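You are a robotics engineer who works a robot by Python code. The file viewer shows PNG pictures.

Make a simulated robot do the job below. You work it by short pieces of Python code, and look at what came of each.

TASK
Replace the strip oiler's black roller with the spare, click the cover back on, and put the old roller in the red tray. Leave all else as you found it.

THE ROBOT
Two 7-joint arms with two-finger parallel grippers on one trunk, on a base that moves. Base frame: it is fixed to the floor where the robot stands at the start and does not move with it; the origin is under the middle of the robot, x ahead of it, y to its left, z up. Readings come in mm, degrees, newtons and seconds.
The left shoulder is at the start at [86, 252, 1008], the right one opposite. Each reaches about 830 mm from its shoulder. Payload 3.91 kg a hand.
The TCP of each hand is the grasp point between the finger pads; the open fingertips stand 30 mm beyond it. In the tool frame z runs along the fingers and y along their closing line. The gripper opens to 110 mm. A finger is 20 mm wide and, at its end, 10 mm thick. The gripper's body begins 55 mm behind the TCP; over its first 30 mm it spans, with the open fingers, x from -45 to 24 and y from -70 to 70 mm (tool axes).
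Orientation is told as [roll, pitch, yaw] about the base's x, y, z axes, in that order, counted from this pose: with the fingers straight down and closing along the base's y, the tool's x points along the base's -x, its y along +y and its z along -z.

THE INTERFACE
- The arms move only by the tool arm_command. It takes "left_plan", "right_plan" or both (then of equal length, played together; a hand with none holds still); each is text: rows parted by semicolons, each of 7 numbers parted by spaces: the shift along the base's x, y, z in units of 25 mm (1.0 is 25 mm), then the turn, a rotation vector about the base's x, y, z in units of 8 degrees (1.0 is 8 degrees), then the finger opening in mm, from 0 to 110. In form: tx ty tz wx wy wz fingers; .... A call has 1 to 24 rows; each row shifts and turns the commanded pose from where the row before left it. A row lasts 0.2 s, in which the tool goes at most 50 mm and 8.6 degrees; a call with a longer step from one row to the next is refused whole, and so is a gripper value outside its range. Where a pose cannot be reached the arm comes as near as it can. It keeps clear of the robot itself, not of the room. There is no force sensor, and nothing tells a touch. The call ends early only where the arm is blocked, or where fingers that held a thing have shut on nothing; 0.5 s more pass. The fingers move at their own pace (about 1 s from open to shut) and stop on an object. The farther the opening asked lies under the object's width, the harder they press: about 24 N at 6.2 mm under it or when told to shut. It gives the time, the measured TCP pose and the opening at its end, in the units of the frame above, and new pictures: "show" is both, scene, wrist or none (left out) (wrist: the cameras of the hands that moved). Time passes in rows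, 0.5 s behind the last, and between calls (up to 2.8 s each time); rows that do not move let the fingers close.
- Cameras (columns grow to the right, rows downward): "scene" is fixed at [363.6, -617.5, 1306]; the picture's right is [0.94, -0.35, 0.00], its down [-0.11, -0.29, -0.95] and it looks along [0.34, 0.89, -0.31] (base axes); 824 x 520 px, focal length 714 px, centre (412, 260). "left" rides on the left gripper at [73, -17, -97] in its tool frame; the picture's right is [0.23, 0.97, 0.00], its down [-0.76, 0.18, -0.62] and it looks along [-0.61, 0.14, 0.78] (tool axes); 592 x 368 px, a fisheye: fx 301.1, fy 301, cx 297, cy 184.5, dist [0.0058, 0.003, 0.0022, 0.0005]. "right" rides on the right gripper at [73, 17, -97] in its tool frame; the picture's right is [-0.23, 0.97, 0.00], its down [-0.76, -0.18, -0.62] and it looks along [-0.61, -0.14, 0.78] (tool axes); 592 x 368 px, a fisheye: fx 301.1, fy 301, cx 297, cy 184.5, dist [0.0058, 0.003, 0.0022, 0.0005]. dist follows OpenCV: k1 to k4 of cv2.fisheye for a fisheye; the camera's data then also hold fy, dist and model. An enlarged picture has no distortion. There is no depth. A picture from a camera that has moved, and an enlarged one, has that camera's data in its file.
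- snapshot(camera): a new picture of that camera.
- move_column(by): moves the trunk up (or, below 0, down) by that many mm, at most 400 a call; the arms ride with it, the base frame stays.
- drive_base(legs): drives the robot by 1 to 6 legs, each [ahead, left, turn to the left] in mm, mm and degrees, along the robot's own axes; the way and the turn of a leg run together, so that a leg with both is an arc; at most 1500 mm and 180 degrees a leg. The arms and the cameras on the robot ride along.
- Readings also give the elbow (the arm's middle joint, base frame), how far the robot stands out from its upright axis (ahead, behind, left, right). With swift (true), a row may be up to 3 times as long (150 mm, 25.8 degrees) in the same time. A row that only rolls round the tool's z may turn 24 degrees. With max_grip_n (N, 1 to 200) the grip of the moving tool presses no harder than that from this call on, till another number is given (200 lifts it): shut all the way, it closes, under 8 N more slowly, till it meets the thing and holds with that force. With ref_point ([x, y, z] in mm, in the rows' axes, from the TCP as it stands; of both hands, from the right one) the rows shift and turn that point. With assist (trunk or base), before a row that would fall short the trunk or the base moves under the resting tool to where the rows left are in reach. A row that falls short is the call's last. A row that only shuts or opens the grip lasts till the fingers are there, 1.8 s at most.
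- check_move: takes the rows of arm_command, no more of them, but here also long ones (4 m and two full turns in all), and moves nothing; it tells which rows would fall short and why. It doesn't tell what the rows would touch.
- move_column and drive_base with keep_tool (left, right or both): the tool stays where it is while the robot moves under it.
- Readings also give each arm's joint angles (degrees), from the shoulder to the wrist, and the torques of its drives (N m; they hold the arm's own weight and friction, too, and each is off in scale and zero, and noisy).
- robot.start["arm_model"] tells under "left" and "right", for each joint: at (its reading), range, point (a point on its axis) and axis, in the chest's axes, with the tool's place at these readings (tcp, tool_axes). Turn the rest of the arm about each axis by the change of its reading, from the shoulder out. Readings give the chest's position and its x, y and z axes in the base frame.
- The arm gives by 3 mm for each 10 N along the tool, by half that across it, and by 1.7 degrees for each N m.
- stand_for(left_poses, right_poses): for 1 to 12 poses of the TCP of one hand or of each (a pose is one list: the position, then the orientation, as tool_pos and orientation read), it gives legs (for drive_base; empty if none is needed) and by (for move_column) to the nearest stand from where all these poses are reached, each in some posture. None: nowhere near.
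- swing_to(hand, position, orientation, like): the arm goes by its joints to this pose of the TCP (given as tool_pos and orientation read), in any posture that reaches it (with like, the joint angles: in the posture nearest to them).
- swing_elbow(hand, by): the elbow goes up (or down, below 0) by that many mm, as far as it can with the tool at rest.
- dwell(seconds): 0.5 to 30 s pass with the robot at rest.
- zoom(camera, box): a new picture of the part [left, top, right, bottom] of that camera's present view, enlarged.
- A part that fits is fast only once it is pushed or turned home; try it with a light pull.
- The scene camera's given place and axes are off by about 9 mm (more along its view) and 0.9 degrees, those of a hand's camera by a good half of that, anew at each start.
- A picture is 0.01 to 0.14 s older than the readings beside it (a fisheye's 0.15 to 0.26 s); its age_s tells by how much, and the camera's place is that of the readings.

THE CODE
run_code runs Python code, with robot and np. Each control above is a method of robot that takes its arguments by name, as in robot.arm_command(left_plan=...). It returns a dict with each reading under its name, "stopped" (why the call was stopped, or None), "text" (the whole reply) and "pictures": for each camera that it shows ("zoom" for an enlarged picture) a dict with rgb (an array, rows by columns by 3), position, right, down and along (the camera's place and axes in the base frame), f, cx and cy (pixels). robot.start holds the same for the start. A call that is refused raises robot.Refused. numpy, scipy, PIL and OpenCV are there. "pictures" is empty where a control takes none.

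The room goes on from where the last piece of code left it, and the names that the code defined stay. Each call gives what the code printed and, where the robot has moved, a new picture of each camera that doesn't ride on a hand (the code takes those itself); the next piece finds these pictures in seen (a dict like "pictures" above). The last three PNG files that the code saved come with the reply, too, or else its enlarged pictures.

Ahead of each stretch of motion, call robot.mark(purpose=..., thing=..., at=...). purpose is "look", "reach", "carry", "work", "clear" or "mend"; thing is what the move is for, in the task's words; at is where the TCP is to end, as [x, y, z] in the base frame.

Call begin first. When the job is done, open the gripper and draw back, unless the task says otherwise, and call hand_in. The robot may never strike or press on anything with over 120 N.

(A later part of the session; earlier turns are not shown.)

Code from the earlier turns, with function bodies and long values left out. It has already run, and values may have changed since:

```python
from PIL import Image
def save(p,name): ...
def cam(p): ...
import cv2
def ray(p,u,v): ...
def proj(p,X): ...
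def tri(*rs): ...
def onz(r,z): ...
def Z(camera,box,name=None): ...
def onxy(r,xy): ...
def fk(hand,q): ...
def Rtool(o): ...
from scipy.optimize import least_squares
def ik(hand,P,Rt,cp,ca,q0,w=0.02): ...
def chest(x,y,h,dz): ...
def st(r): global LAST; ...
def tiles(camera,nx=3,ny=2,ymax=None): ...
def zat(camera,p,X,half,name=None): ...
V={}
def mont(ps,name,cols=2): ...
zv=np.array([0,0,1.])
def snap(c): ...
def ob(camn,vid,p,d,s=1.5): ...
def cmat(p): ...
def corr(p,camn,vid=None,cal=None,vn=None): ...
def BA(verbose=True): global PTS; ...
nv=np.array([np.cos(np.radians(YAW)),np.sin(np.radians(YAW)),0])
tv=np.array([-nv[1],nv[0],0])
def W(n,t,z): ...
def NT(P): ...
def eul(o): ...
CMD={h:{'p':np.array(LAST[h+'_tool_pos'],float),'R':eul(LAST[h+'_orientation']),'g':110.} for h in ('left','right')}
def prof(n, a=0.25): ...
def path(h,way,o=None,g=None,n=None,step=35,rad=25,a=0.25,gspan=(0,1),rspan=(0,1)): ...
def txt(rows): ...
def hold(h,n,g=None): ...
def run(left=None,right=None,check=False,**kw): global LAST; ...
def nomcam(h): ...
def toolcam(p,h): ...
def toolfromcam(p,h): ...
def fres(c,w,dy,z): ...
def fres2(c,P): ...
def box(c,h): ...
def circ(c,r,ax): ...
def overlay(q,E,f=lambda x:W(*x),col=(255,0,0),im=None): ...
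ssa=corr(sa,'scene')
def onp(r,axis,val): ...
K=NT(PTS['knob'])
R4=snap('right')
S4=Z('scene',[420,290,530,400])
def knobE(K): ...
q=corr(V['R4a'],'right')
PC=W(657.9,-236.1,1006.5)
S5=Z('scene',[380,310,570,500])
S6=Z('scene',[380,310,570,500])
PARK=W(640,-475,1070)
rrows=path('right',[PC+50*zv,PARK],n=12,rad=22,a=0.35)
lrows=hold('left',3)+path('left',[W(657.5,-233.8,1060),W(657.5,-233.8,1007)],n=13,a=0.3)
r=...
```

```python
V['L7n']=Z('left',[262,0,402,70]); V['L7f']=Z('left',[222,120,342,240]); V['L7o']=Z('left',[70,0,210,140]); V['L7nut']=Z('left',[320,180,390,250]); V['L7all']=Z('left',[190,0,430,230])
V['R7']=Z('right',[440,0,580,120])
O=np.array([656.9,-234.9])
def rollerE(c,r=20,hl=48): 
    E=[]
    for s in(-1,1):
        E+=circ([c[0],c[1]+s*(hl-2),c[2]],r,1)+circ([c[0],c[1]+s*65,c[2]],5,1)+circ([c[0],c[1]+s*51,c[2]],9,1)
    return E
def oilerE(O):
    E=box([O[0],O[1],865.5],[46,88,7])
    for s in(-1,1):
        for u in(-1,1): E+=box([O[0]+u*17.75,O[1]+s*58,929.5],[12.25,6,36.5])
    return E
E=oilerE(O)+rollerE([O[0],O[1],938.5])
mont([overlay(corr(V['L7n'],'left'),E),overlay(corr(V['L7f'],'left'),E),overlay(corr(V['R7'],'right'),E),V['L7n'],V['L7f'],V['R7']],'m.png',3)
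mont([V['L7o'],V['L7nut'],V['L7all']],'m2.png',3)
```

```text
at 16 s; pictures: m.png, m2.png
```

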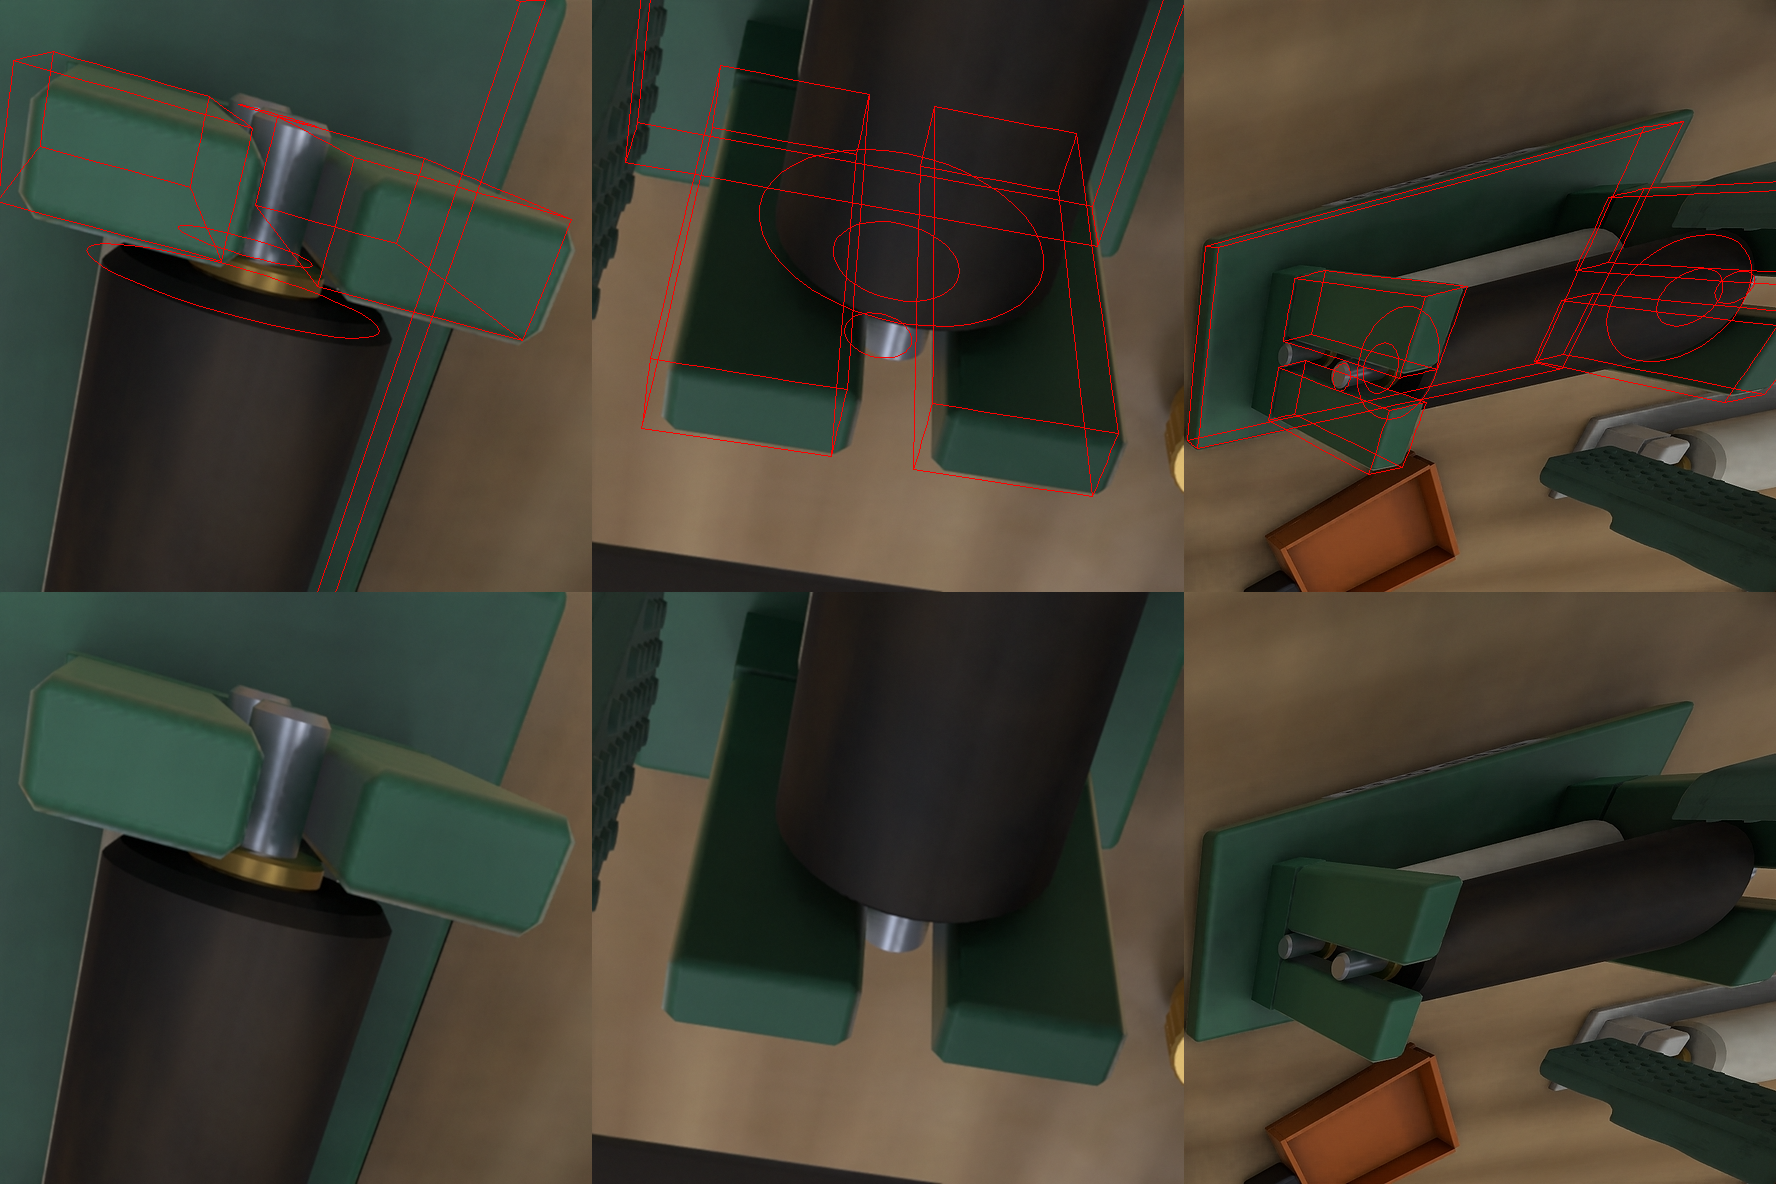

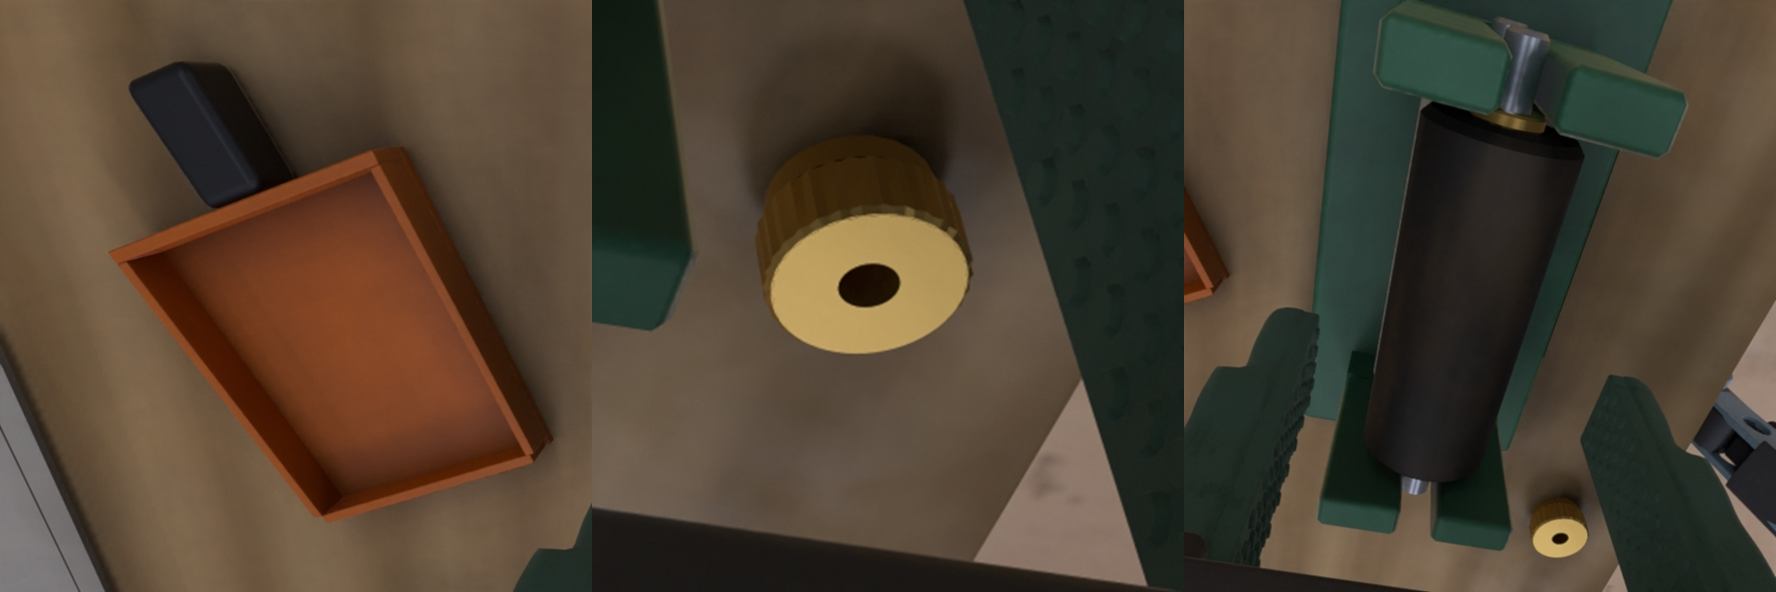

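```python
def rel(p,h):
    # picture with corrected camera, in a frame at the TCP with axes n,t,z (level as read)
    q=corr(p,h); P,o=toolfromcam(p,h); q['position']=q['position']-P; return q
def cylfit(pts,r=None,z=None,x0=(0,0,-66,20)):
    # pts: (pic,u,v,radius or None); axis: n=n0+k*t , z=z0
    def f(x):
        A=W(x[0],0,x[2] if z is None else z); d=tv+np.tan(np.radians(x[1]))*(-nv); d/=np.linalg.norm(d); res=[]
        for q,u,v,rr in pts:
            o,e=ray(q,u,v); m=np.cross(e,d); m/=np.linalg.norm(m); res.append(abs((A-o)@m)-(rr or r or x[3]))
        return np.r_[res,1e-4*(x-np.array(x0))]
    s=least_squares(f,x0); return s.x,s.fun[:-4]
qn=rel(V['L7n'],'left'); qf=rel(V['L7f'],'left')
pts=[(qn,101,266,None),(qn,44,590,None),(qn,391,342,None),(qn,311,590,None),(qf,216,2,None),(qf,184,218,None),(qf,556,2,None),(qf,463,286,None)]
print(cylfit(pts,r=20)); print(cylfit(pts,z=-66))
print('axle near end',onp(ray(qn,292,113),2,-66),'collar face',onp(ray(qn,322,277),2,-66),'roller face',onp(ray(qn,380,317),2,-66),onp(ray(qn,124,244),2,-66))
for k,(q,u,v) in {'near post inner A':(qn,120,240),'near post inner B':(qn,440,323),'slot near a':(qn,254,195),'slot near b':(qn,348,235),'outer a':(qn,25,145),'outer b':(qn,559,283),'far slot a':(qf,266,410),'far slot b':(qf,340,440),'far outer a':(qf,75,390),'far outer b':(qf,526,458),'far back':(qf,165,440),'far back2':(qf,430,482)}.items(): print(k,onp(ray(q,u,v),2,-40.5))
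ob('left','L7',V['L7nut'],{'nut':(277,285)}); ob('left','L7',V['L7o'],{'oA':(534,460),'oB':(373,151),'oC':(109,253)})
print(onp(ray(corr(V['L7nut'],'left'),277,285),2,PTS['nut'][2])-NT(PTS['nut']))
for k,v in {'oA':(534,460),'oB':(373,151),'oC':(109,253)}.items(): print(k,onp(ray(corr(V['L7o'],'left'),*v),2,PTS[k][2])-NT(PTS[k]))
```

```text
(array([ -0.47,   0.12, -65.88,  20.  ]), array([-0.15, -0.08, -0.12,  0.32,  0.46, -0.24, -0.23,  0.02]))
(array([ -0.49,   0.12, -66.  ,  20.01]), array([-0.15, -0.08, -0.11,  0.32,  0.46, -0.23, -0.23,  0.02]))
axle near end [  0.01 -67.3  -66.  ] collar face [ -9.22 -51.53 -66.  ] roller face [-18.39 -48.78 -66.  ] [ 17.06 -49.42 -66.  ]
near post inner A [ 18.22 -52.92 -40.5 ]
near post inner B [-19.06 -53.05 -40.5 ]
slot near a [  5.15 -60.09 -40.5 ]
slot near b [ -5.89 -58.86 -40.5 ]
outer a [ 29.61 -59.   -40.5 ]
outer b [-30.51 -59.73 -40.5 ]
far slot a [  4.94  55.18 -40.5 ]
far slot b [ -5.49  58.39 -40.5 ]
far outer a [ 29.24  56.9  -40.5 ]
far outer b [-30.35  56.41 -40.5 ]
far back [ 16.91  63.22 -40.5 ]
far back2 [-18.98  63.49 -40.5 ]
[-2.23  0.91  0.  ]
oA [-1.49  0.62  0.  ]
oB [-2.3  -0.24  0.  ]
oC [-2.14 -0.85  0.  ]
at 16 s; pictures: none, as the robot has not moved
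```

```python
PO=CMD['left']['p']+W(-0.45,-1.6,-51)
robot.mark(purpose='reach',thing="black roller",at=list(PO))
r=run(left=path('left',[PO],n=5,g=58)+hold('left',2,0))
L8=snap('left'); print(NT(toolfromcam(L8,'left')[0]),toolfromcam(L8,'left')[1])
V['L8n']=Z('left',[270,0,450,100]); V['L8all']=Z('left',[180,0,460,270]); V['R8']=Z('right',[440,0,580,120]); S8=Z('scene',[380,310,570,500])
mont([V['L8n'],V['L8all'],V['R8']],'m.png',3)
```

```text
rows 7 stopped None t 18.1 chest [251.6, 14.2, 1217.6]
left cmd ntz [ 657.05 -235.4   956.  ] meas-cmd [-2.75 -1.85 -0.7 ] ori [0.0, -0.3, 114.1] grip 38.7 
   q [114.4, -1.1, -110.7, 79.6, -79.1, 71.3, -0.8] tau [20.13, 1.49, 7.41, -1.21, 0.09, -0.01, -0.01]
right cmd ntz [ 640. -475. 1070.] meas-cmd [-0.64 -0.17  0.5 ] ori [0.0, 0.1, 23.9] grip 34.4 
   q [116.5, 53.1, -93.4, 100.0, -84.3, 92.6, -144.3] tau [18.39, -1.8, 12.08, -0.79, 0.07, 0.09, 0.05]
[ 655.9  -236.85  953.51] [  0.01  -0.32 114.14]
at 18 s; pictures: scene, m.png
```

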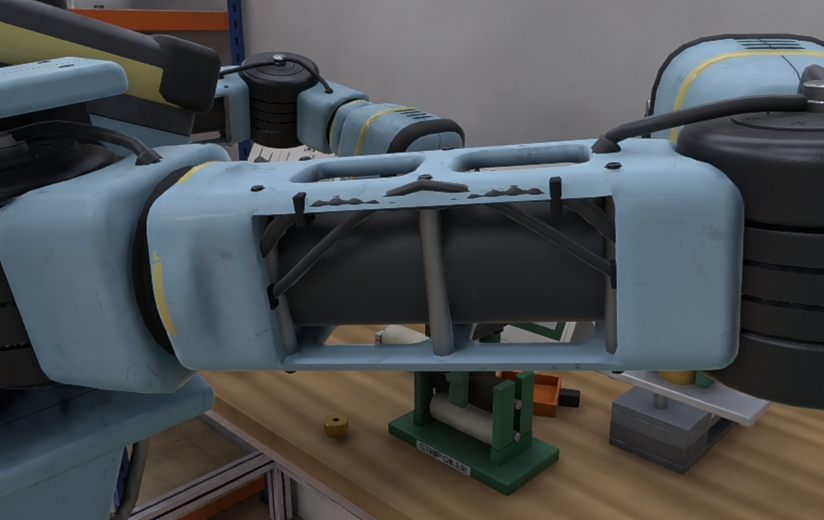

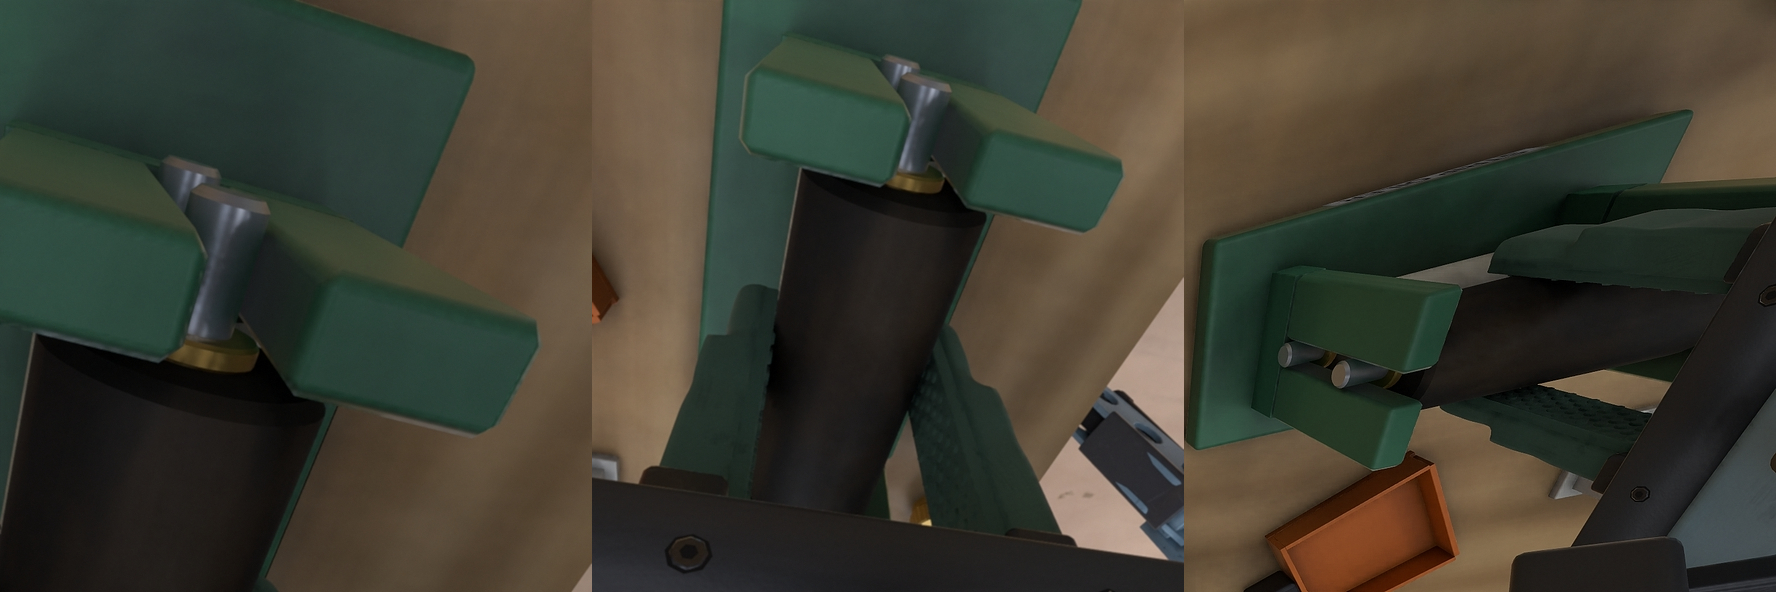

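```python
print('table z from base edge',onp(ray(ssa,450,436),0,609),onp(ray(ssa,660,461),1,-325))
PT=W(662,-20,895.8)
rows=path('left',[PO+40*zv],n=4,a=0.3)
# flowing path: gentle start inside the slots, then over the post and down
def seq(h,pts,g=None):
    c=CMD[h]['p']; out=[]
    for i,p in enumerate(pts):
        gg=CMD[h]['g'] if g is None else (g[i] if hasattr(g,'__len__') else g)
        out.append(np.r_[(np.array(p)-c)/25,0,0,0,gg]); c=np.array(p)
    return out
o=NT(PO)
pts=[PO+z*zv for z in (4,14,30,52,74)]+[W(o[0],o[1]+12,1044),W(658,-195,1047),W(659,-155,1044),W(660,-112,1036),W(661,-72,1018),W(662,-42,990),W(662,-25,958),W(662,-20,930),W(662,-20,911),W(662,-20,902)]
rows=seq('left',pts)
r=run(rows,check=True)
if 'every row is in reach' in r['text']:
    robot.mark(purpose='carry',thing="old black roller",at=list(PT))
    r=run(rows)
    L9=snap('left'); print(NT(toolfromcam(L9,'left')[0]),toolfromcam(L9,'left')[1])
    V['L9n']=Z('left',[270,0,450,100]); V['L9all']=Z('left',[180,0,460,270]); V['L9s']=Z('left',[20,0,240,220]); V['R9']=Z('right',[440,0,580,120]); S9=Z('scene',[280,310,440,420])
    mont([V['L9n'],V['L9all'],V['L9s'],V['R9']],'m.png',2); save(S9,'s.png')
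```

```text
table z from base edge [ 609.   -253.07  861.55] [ 658.45 -325.    859.89]
every row is in reach
rows 15 stopped None t 21.6 chest [251.5, 14.2, 1218.0]
left cmd ntz [662. -20. 902.] meas-cmd [-4.73 -2.14 -0.3 ] ori [0.1, -0.3, 114.1] grip 38.7 
   q [113.8, 33.0, -119.1, 110.7, -94.3, 64.4, -1.1] tau [18.08, -0.17, 7.55, -0.36, -0.05, 0.03, -0.07]
right cmd ntz [ 640. -475. 1070.] meas-cmd [-0.64 -0.17  0.5 ] ori [0.0, 0.1, 23.9] grip 34.4 
   q [116.4, 53.0, -93.5, 100.0, -84.3, 92.5, -144.3] tau [18.48, -2.28, 12.11, -0.84, 0.08, 0.08, 0.07]
[658.79 -22.01 901.67] [ -0.01  -0.22 114.2 ]
at 22 s; pictures: scene, m.png, s.png
```

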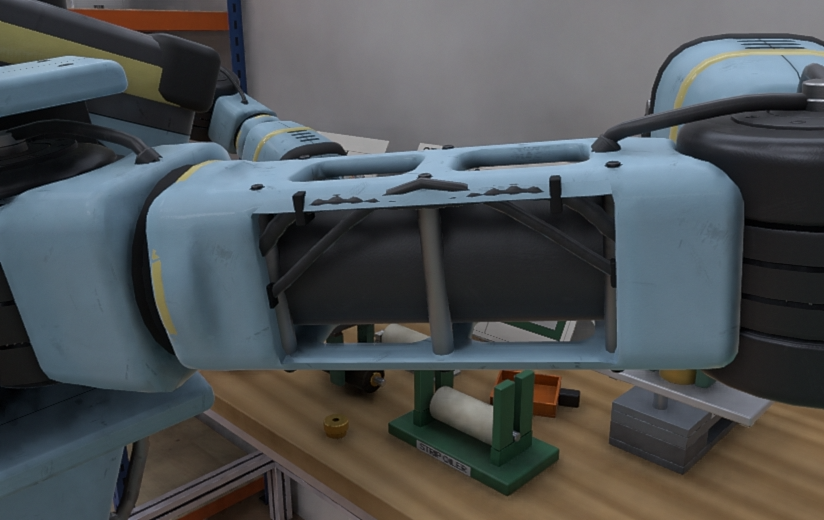

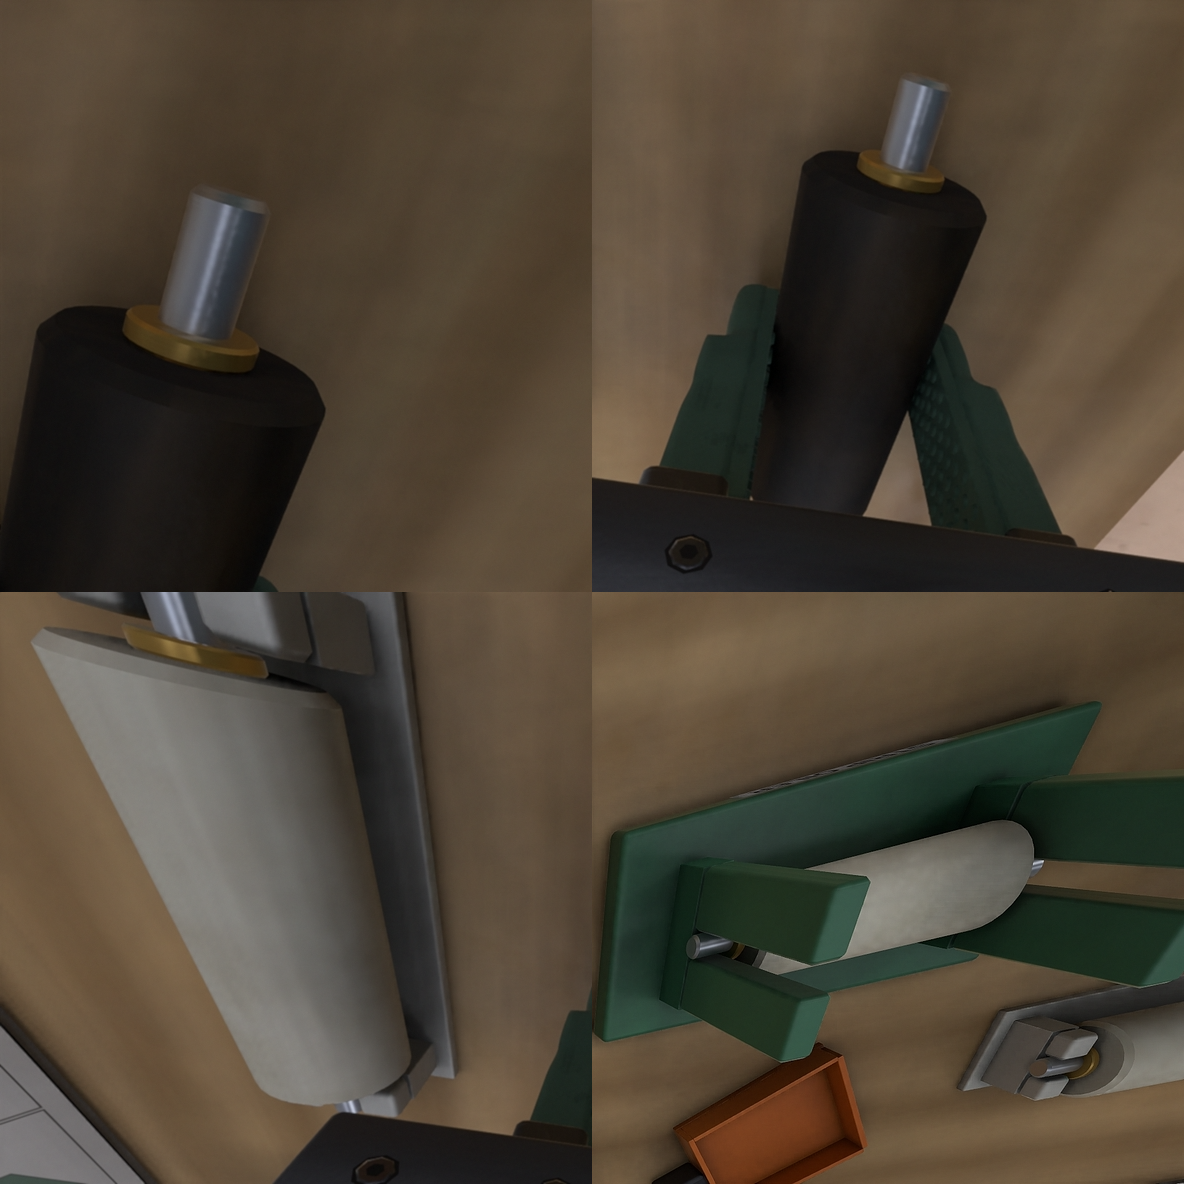

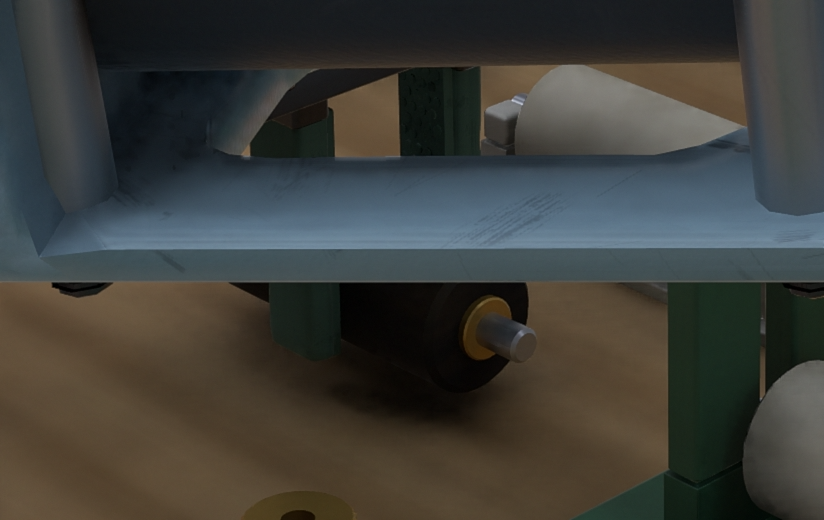

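```python
print('old axle end',onp(ray(corr(S9,'scene'),524,346),1,-22-65.5))
q=corr(V['L9s'],'left')
print('sNL',onp(ray(q,446,486),2,863.2),NT(PTS['sNL']))
q2=corr(V['L2stand'],'left','L2'); q3=corr(V['L3a'],'left','L3'); q1=corr(V['L1stand'],'left','L1'); r3=corr(V['R3c'],'right','R3'); r9=corr(V['R9'],'right')
pts=[(q,32,53,None),(q,257,492,None),(q,343,120,None),(q,411,465,None),(q2,160,260,None),(q2,440,265,None),(q2,165,394,None),(q2,440,400,None),(q3,158,3,None),(q3,168,205,None),(q3,383,3,None),(q3,375,240,None),(q1,145,307,None),(q1,440,256,None),(q1,170,436,None),(q1,462,388,None)]
print(cylfit(pts,r=20,x0=(766,0,890,20)))
print('end R',NT(tri(ray(q2,99,327),ray(r3,79,381),ray(r9,1037-592,1069-592),ray(q1,90,385))[0]),'end L',NT(tri(ray(q2,505,334),ray(q1,522,317),ray(q3,274,324))[0]))
print('near roller edge',onp(ray(q,32,53),0,779),onp(ray(q,343,120),0,751))
```

```text
old axle end [657.48 -87.5  886.9 ]
sNL [744.44  34.31 863.2 ] [742.06  34.62 863.26]
(array([766.6 ,   0.11, 887.59,  20.  ]), array([-0.4 , -0.75,  0.88,  0.76, -0.2 ,  0.18, -0.27, -0.15,  0.13,
       -0.16, -0.17,  0.14, -0.66, -1.07,  0.49,  0.93]))
end R [ 765.88 -100.49  889.41] end L [764.54  30.03 895.01]
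near roller edge [779.   -80.26 902.99] [751.   -79.51 873.08]
at 22 s; pictures: none, as the robot has not moved
```

```python
robot.mark(purpose='carry',thing="old black roller",at=list(W(662,-20,893.2)))
r=run(seq('left',[W(662,-20,897.5),W(662,-20,894.5),W(662,-20,893.2),W(662,-20,893.2)])+hold('left',1,56))
a1=Z('left',[180,0,460,270]); L10=snap('left'); print(NT(toolfromcam(L10,'left')[0]))
S10=Z('scene',[280,310,440,420])
mont([V['L9all'],a1],'m.png'); save(S10,'s.png')
```

```text
rows 5 stopped None t 22.9 chest [251.6, 14.4, 1217.9]
left cmd ntz [662.  -20.  893.2] meas-cmd [-0.9   1.51 -1.5 ] ori [0.1, -0.4, 114.3] grip 55.4 
   q [112.6, 33.0, -119.6, 109.8, -95.4, 63.7, -1.5] tau [17.94, 0.52, 7.32, 0.24, 0.01, 0.01, -0.05]
right cmd ntz [ 640. -475. 1070.] meas-cmd [-0.43  0.07  0.4 ] ori [-0.1, 0.1, 23.9] grip 34.4 
   q [116.4, 53.0, -93.5, 100.0, -84.3, 92.5, -144.3] tau [18.82, -1.69, 12.13, -0.62, 0.11, 0.15, 0.09]
[661.25 -18.8  893.37]
at 23 s; pictures: scene, m.png, s.png
```

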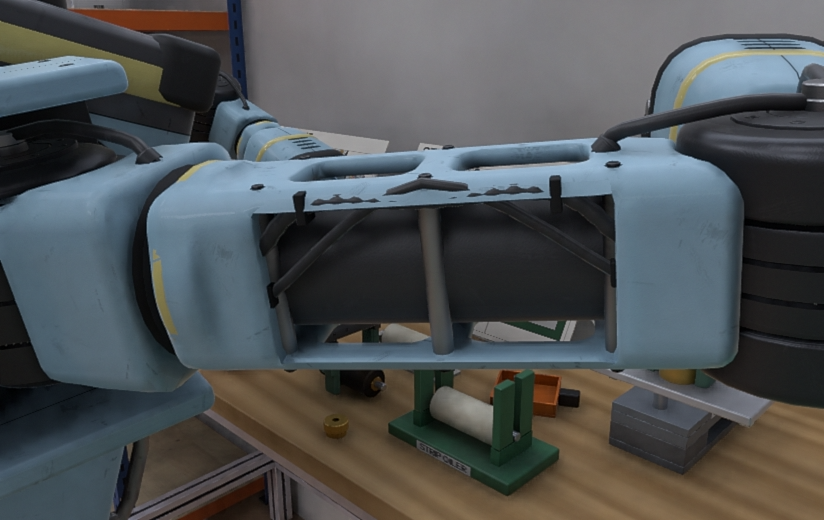

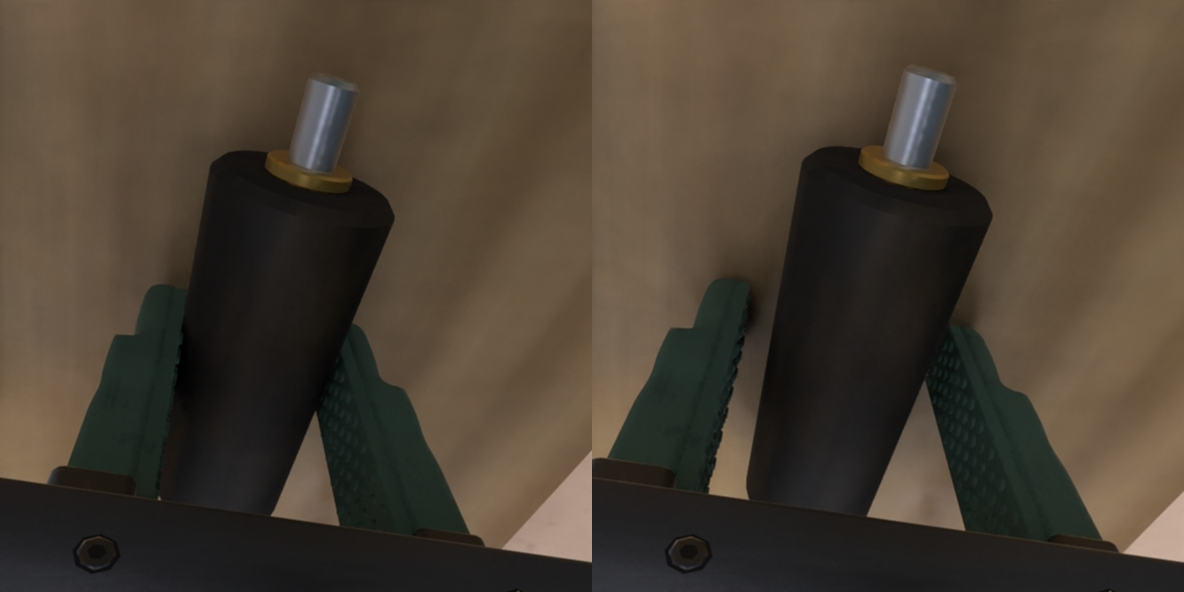

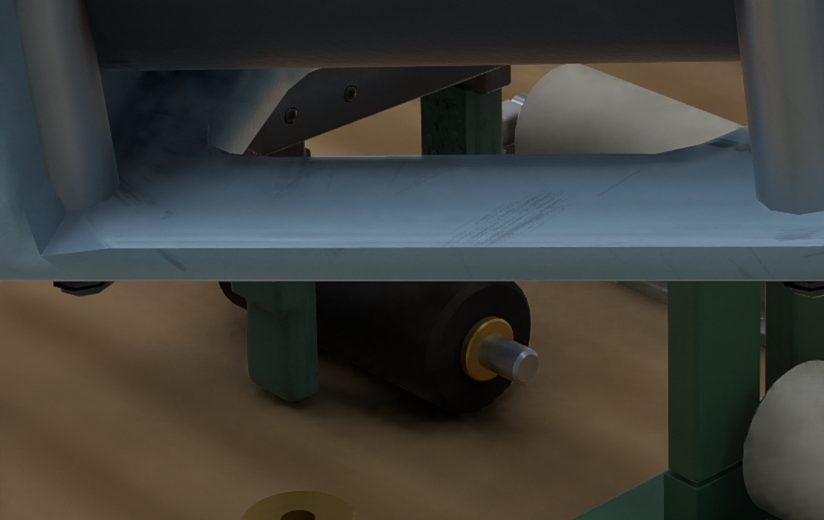

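```python
def shift(A,B,box):
    l,t,r_,b_=box
    a=cv2.cvtColor(A['rgb'],cv2.COLOR_RGB2GRAY); bb=cv2.cvtColor(B['rgb'],cv2.COLOR_RGB2GRAY)
    m=cv2.matchTemplate(bb,a[t:b_,l:r_],cv2.TM_CCOEFF_NORMED); _,mx,_,(x,y)=cv2.minMaxLoc(m)
    dx=dy=0
    if 0<x<m.shape[1]-1: dx=(m[y,x-1]-m[y,x+1])/(2*(m[y,x-1]-2*m[y,x]+m[y,x+1]))
    if 0<y<m.shape[0]-1: dy=(m[y-1,x]-m[y+1,x])/(2*(m[y-1,x]-2*m[y,x]+m[y+1,x]))
    return np.array([x+dx-l,y+dy-t,mx])
robot.dwell(seconds=0.6)
S11=Z('scene',[280,310,440,420]); d=shift(S10,S11,(455,310,545,390)); print(d)
if np.hypot(d[0],d[1])<0.6:
    PS=W(767,-35,903.5)
    rows=path('left',[W(662,-20,962),W(767,-35,962),W(767,-35,945)],n=9,rad=22,a=0.35)+hold('left',1)
    robot.mark(purpose='reach',thing="spare roller",at=list(PS))
    r=run(rows)
    L11=snap('left'); print(NT(toolfromcam(L11,'left')[0]),toolfromcam(L11,'left')[1])
    V['L11n']=Z('left',[262,0,402,80]); V['L11f']=Z('left',[222,120,342,240]); V['L11all']=Z('left',[190,0,430,230]); V['L11old']=Z('left',[390,60,590,260])
    mont([V['L11n'],V['L11f'],V['L11all'],V['L11old']],'m.png')
    S12=Z('scene',[280,310,440,420]); print(shift(S10,S12,(455,310,545,390)))
```

```text
[-0. -0.  1.]
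rows 10 stopped None t 25.9 chest [251.7, 14.3, 1217.4]
left cmd ntz [767. -35. 945.] meas-cmd [-2.38 -0.43 -2.  ] ori [0.1, -0.4, 114.2] grip 55.4 
   q [115.0, 27.9, -114.6, 87.5, -82.3, 69.6, -21.7] tau [21.24, 0.41, 7.46, -1.0, -0.04, 0.06, -0.06]
right cmd ntz [ 640. -475. 1070.] meas-cmd [-0.78 -0.22  0.3 ] ori [0.0, 0.1, 23.9] grip 34.4 
   q [116.5, 53.1, -93.4, 100.0, -84.3, 92.6, -144.3] tau [18.8, -2.21, 12.15, -0.64, 0.07, 0.14, 0.08]
[765.   -35.31 943.76] [  0.08  -0.26 114.18]
[-0.07 -0.01  0.93]
at 26 s; pictures: scene, m.png
```

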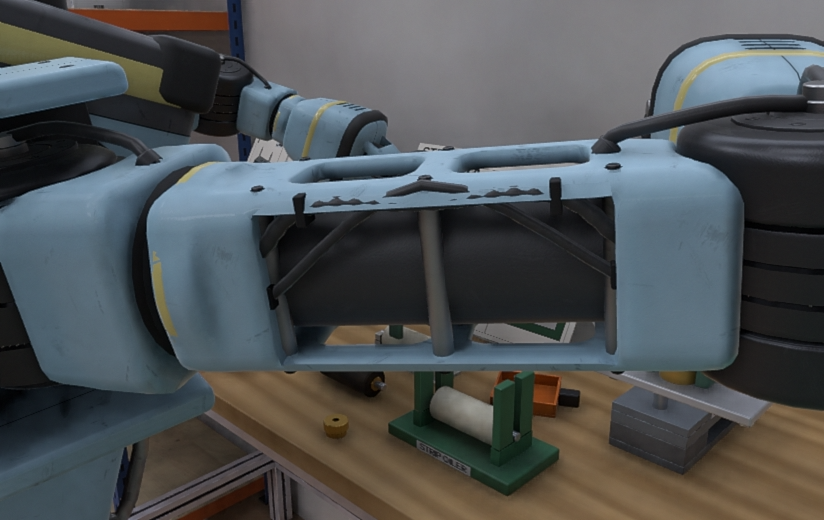

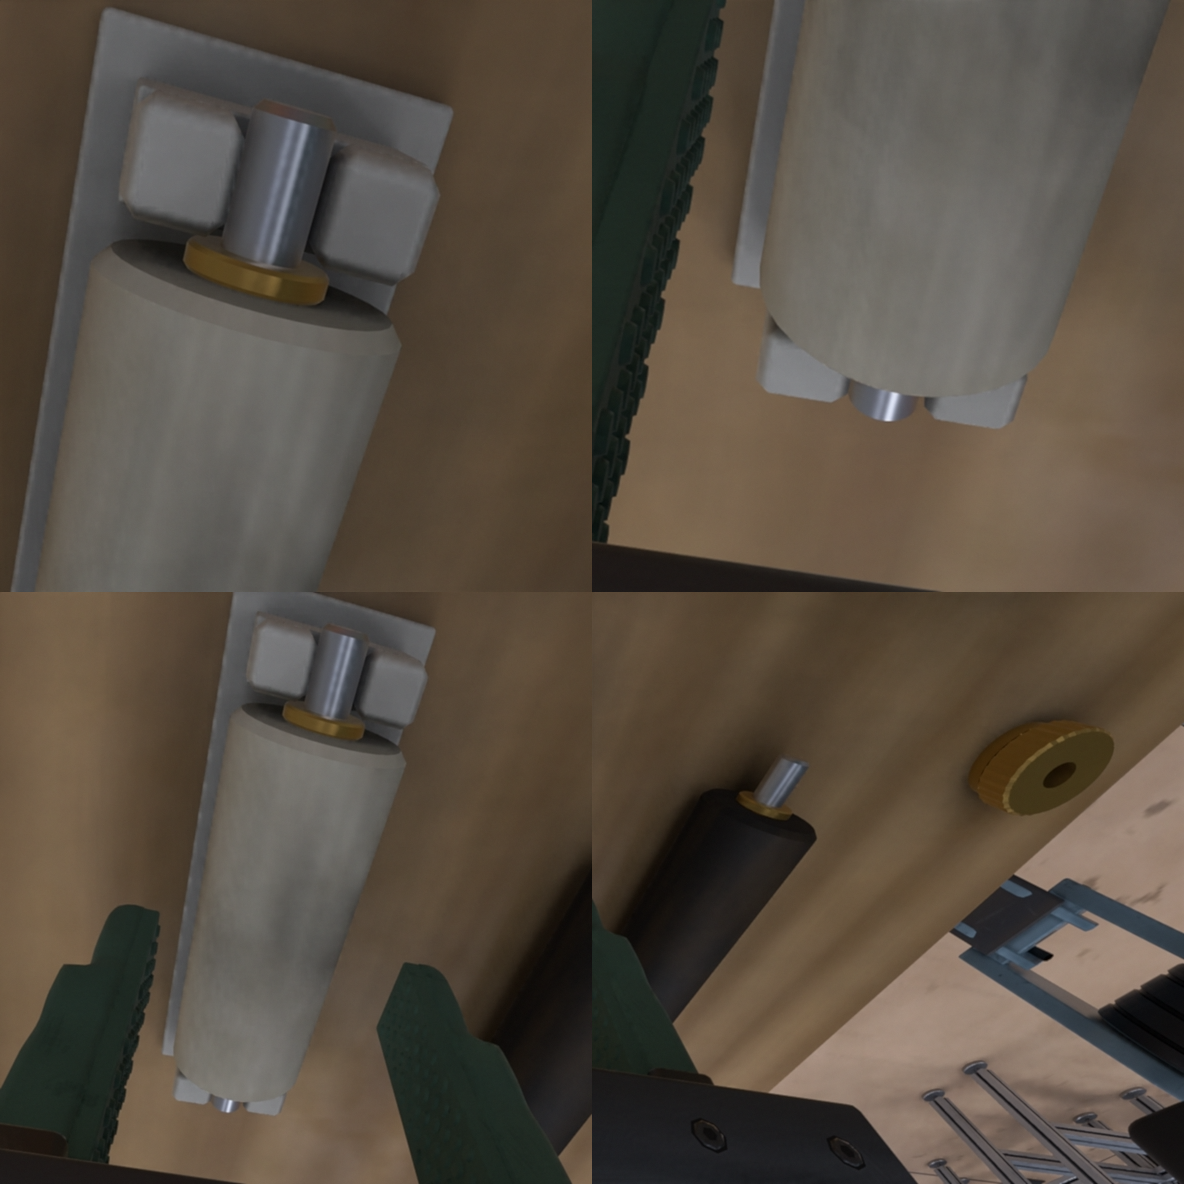

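```python
qn=rel(V['L11n'],'left'); qf=rel(V['L11f'],'left')
pts=[(qn,90,270,None),(qn,36,590,None),(qn,402,347,None),(qn,319,590,None),(qf,213,2,None),(qf,168,270,None),(qf,578,2,None),(qf,458,350,None)]
x,res=cylfit(pts,r=20); print(x,res)
def tend(q,u,v,x):
    o,e=ray(q,u,v); A=W(x[0],0,x[2]); return NT(tri((o,e),(A,tv))[0])[1]
print('spare edge t',tend(qn,90,267,x),tend(qn,402,346,x),tend(qn,296,111,x))
q7=rel(V['L7n'],'left'); x7=[-0.47,0,-65.9]; print('old edge t',tend(q7,101,263,x7),tend(q7,391,340,x7),tend(q7,294,115,x7))
q9=rel(V['L9n'],'left'); q9a=rel(V['L9all'],'left')
x9,res=cylfit([(q9,36,332,None),(q9,3,510,None),(q9,325,412,None),(q9,257,580,None),(q9a,209,168,None),(q9a,185,285,None),(q9a,394,219,None),(q9a,274,512,None)],r=20); print(x9,res,tend(q9,36,330,x9),tend(q9,325,410,x9),tend(q9,232,193,x9))
```

```text
[  0.44   0.09 -54.35  20.  ] [ 0.05 -0.1  -0.01  0.13  0.09 -0.04 -0.08 -0.05]
spare edge t -45.51977446191997 -46.49406736919046 -66.03436915576694
old edge t -46.6513854965257 -47.202833587760054 -67.17204840293623
[  0.27   0.02 -15.5   20.  ] [-0.29 -0.09 -0.1   0.08 -0.2   0.56 -0.12  0.12] -44.06317458187165 -44.59547725627613 -63.87630532141678
at 26 s; pictures: none, as the robot has not moved
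```

```python
PS=CMD['left']['p']+W(0.3,-0.9,-39.2)
robot.mark(purpose='reach',thing="spare roller",at=list(PS))
r=run(left=path('left',[PS],n=5,a=0.35)+hold('left',2,0))
V['L12n']=Z('left',[270,0,450,100]); V['L12all']=Z('left',[180,0,460,270])
if 37<r['left_grip_width']<41:
    s_=NT(PS); o=NT(PO)
    H=PO+56*zv
    pts=[PS+z*zv for z in (4,14,34,66)]+[W(s_[0]-4,s_[1]-7,1005),W(s_[0]-16,s_[1]-30,1032),W(s_[0]-35,s_[1]-65,1044),W(s_[0]-56,s_[1]-103,1047),W(s_[0]-76,s_[1]-139,1046),W(o[0]+17,o[1]+31,1042),W(o[0]+6,o[1]+11,1035),W(o[0]+1,o[1]+2,1025),PO+60*zv,H,H]
    rows=seq('left',pts)
    robot.mark(purpose='carry',thing="spare roller",at=list(PO))
    r=run(rows)
    L13=snap('left'); print(NT(toolfromcam(L13,'left')[0]),toolfromcam(L13,'left')[1])
    V['L13n']=Z('left',[270,0,450,100]); V['L13all']=Z('left',[180,0,460,270]); V['L13p']=Z('left',[262,0,402,70]); V['L13f']=Z('left',[222,120,342,240]); V['R13']=Z('right',[440,0,580,120]); V['R13b']=Z('right',[490,25,590,125])
    mont([V['L12all'],V['L13all'],V['L13p'],V['L13f'],V['R13'],V['R13b']],'m.png',3)
```

```text
rows 7 stopped None t 27.9 chest [251.6, 14.2, 1217.4]
left cmd ntz [767.3 -35.9 905.8] meas-cmd [-1.19  0.35 -1.7 ] ori [0.1, -0.4, 114.2] grip 38.6 
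   q [110.8, 26.5, -115.5, 84.7, -84.7, 66.6, -22.0] tau [20.95, 0.22, 7.68, -0.95, 0.0, 0.01, -0.11]
right cmd ntz [ 640. -475. 1070.] meas-cmd [-0.74 -0.13  0.5 ] ori [0.0, 0.1, 23.9] grip 34.4 
   q [116.5, 53.1, -93.4, 100.0, -84.3, 92.6, -144.3] tau [18.39, -1.72, 12.13, -0.8, 0.09, 0.09, 0.07]
rows 15 stopped None t 31.0 chest [252.9, 14.0, 1216.9]
left cmd ntz [ 657.05 -235.41 1012.  ] meas-cmd [-2.48 -1.97 -1.3 ] ori [0.2, -0.4, 114.2] grip 38.6 
   q [119.9, -0.1, -107.4, 80.9, -74.7, 75.5, -1.4] tau [20.7, 2.03, 7.71, -2.23, -0.04, 0.07, -0.1]
right cmd ntz [ 640. -475. 1070.] meas-cmd [-0.6  -0.07  0.5 ] ori [0.0, 0.1, 23.9] grip 34.4 
   q [116.6, 53.1, -93.4, 100.1, -84.2, 92.7, -144.2] tau [18.67, -1.27, 12.16, -0.76, 0.09, 0.09, 0.08]
[ 655.48 -237.22 1010.21] [  0.16  -0.36 114.13]
at 31 s; pictures: scene, m.png
```

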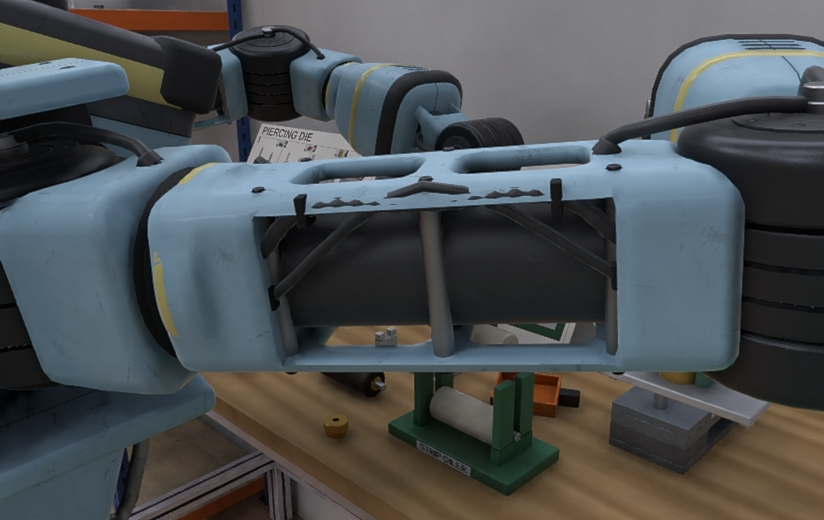

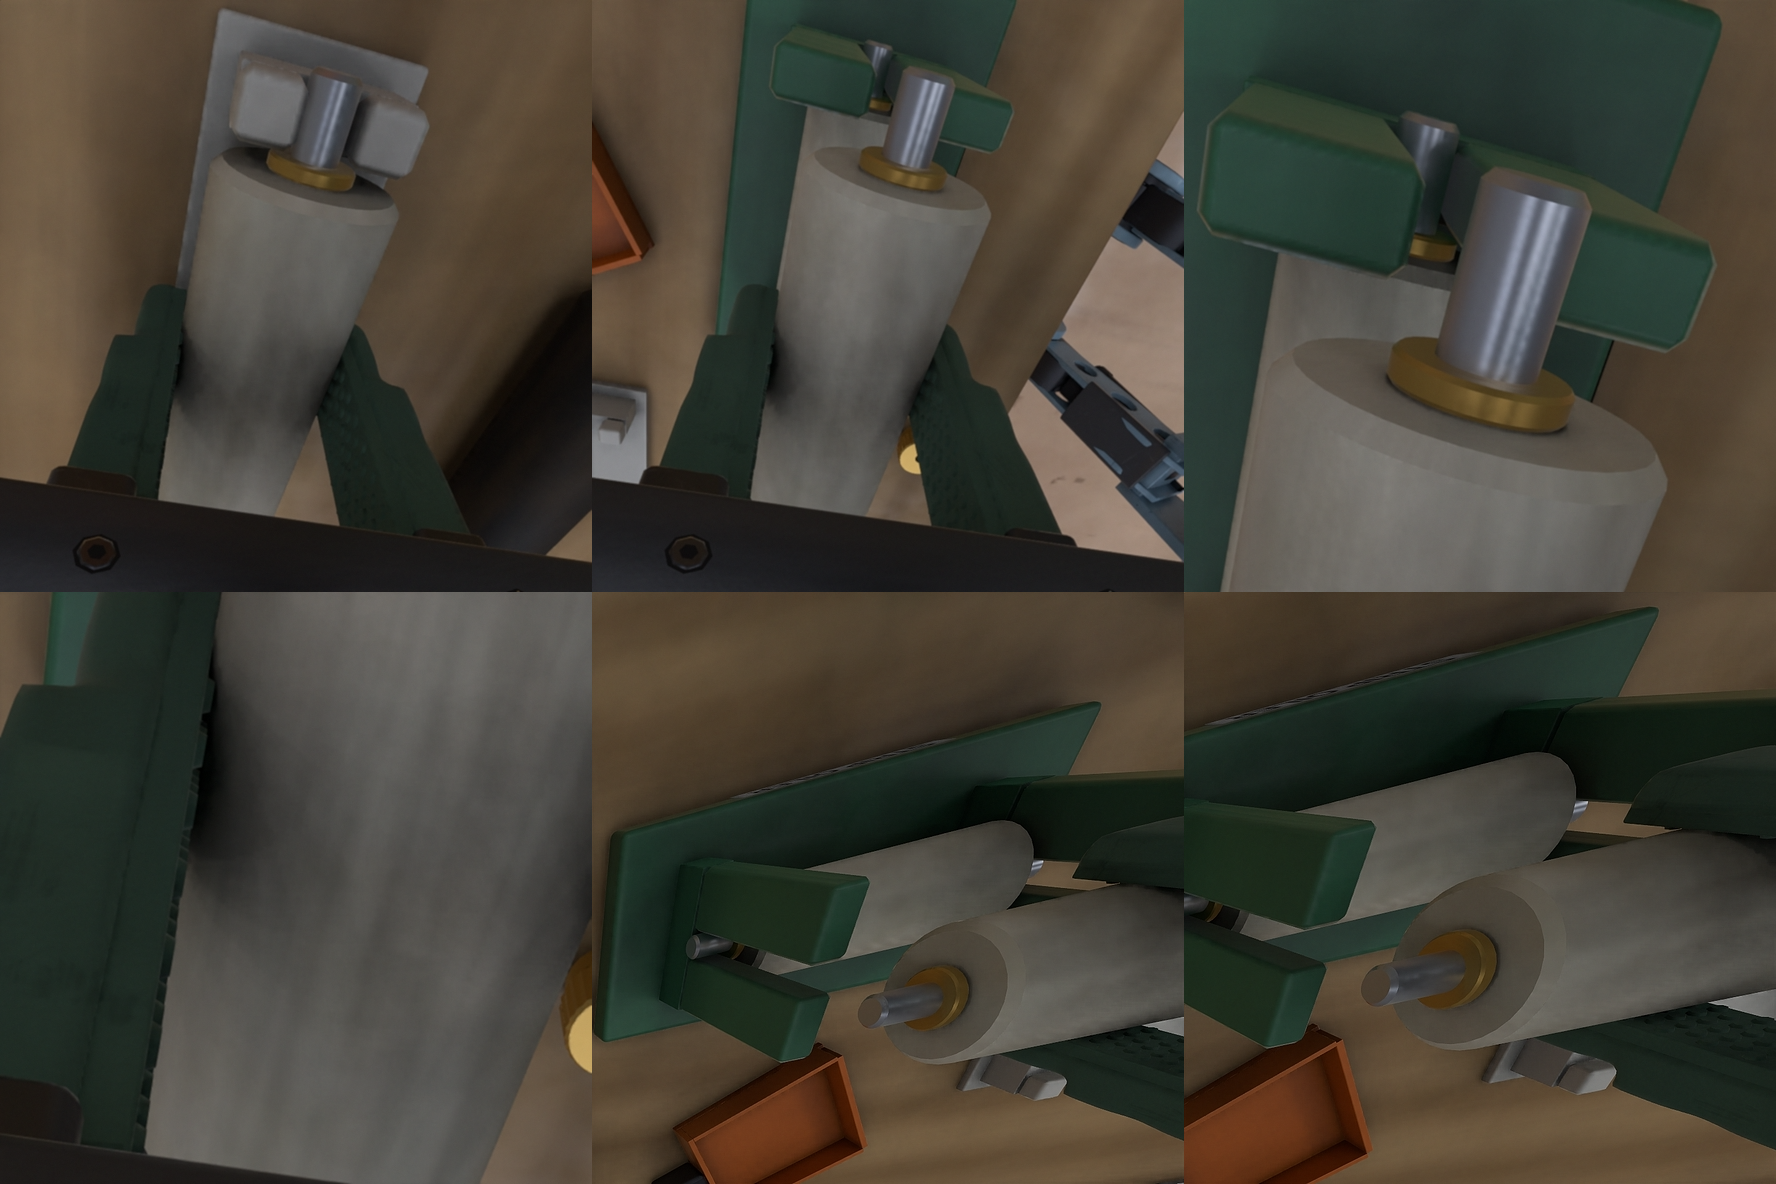

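```python
qp=rel(V['L13p'],'left'); qa=rel(V['L13all'],'left')
for k,(u,v) in {'inner A':(116,256),'inner B':(436,338),'outer a':(19,165),'outer b':(521,300),'slot a':(237,205)}.items(): print(k,onp(ray(qp,u,v),2,-46.1))
x,res=cylfit([(qp,483,485,None),(qp,440,590,None),(qp,87,375,None),(qp,50,590,None),(qa,212,166,None),(qa,186,287,None),(qa,399,216,None),(qa,277,512,None)],r=20); print(x,res)
print('edge',tend(qp,483,483,x),tend(qp,87,372,x),'collar face',tend(qp,389,392,x),tend(qp,209,347,x),'axle end',tend(qp,355,182,x))
print('old: collar face',tend(q9,259,347,x9),tend(q9,125,315,x9))
r13=corr(V['R13'],'right'); r7=corr(V['R7'],'right')
print('R cam: old end',onp(ray(r7,1340-1184,968-592),2,938.5),'spare end',onp(ray(r13,872-592,1011-592),2,938.5+56.6))
```

```text
inner A [ 18.25 -50.56 -46.1 ]
inner B [-20.82 -50.71 -46.1 ]
outer a [ 30.34 -56.62 -46.1 ]
outer b [-29.01 -56.67 -46.1 ]
slot a [  6.1  -58.34 -46.1 ]
[ -0.36   0.14 -15.06  20.  ] [-0.11 -0.06 -0.21 -0.31 -0.28  0.78 -0.03  0.17]
edge -45.26728985434085 -44.855517495675365 collar face -49.96003460079795 -49.349338540636396 axle end -64.75021022251552
old: collar face -49.009876920646455 -48.194661339378776
R cam: old end [ 656.18 -300.57  938.5 ] spare end [ 657.29 -298.27  995.1 ]
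at 31 s; pictures: none, as the robot has not moved
```

```python
r=run(seq('left',[PO+z*zv for z in (51,44,39,37)]))
L14=snap('left'); P14,o14=toolfromcam(L14,'left'); print(NT(P14),o14)
V['L14p']=Z('left',[262,0,402,70]); V['L14all']=Z('left',[180,0,460,270]); V['R14']=Z('right',[440,0,580,120])
mont([V['L14p'],V['L14all'],V['R14']],'m.png',3)
```

```text
rows 4 stopped None t 32.1 chest [252.9, 14.1, 1216.9]
left cmd ntz [ 657.05 -235.41  993.  ] meas-cmd [-2.84 -2.03 -1.1 ] ori [0.2, -0.4, 114.2] grip 38.6 
   q [118.2, -0.4, -108.6, 80.8, -76.2, 73.9, -1.1] tau [20.27, 2.01, 7.87, -2.05, 0.03, 0.04, -0.08]
right cmd ntz [ 640. -475. 1070.] meas-cmd [-0.64 -0.17  0.5 ] ori [0.0, 0.1, 23.9] grip 34.4 
   q [116.6, 53.1, -93.4, 100.1, -84.2, 92.7, -144.2] tau [18.51, -1.82, 12.09, -0.78, 0.08, 0.08, 0.08]
[ 654.01 -236.89  991.73] [  0.23  -0.36 114.19]
at 32 s; pictures: scene, m.png
```

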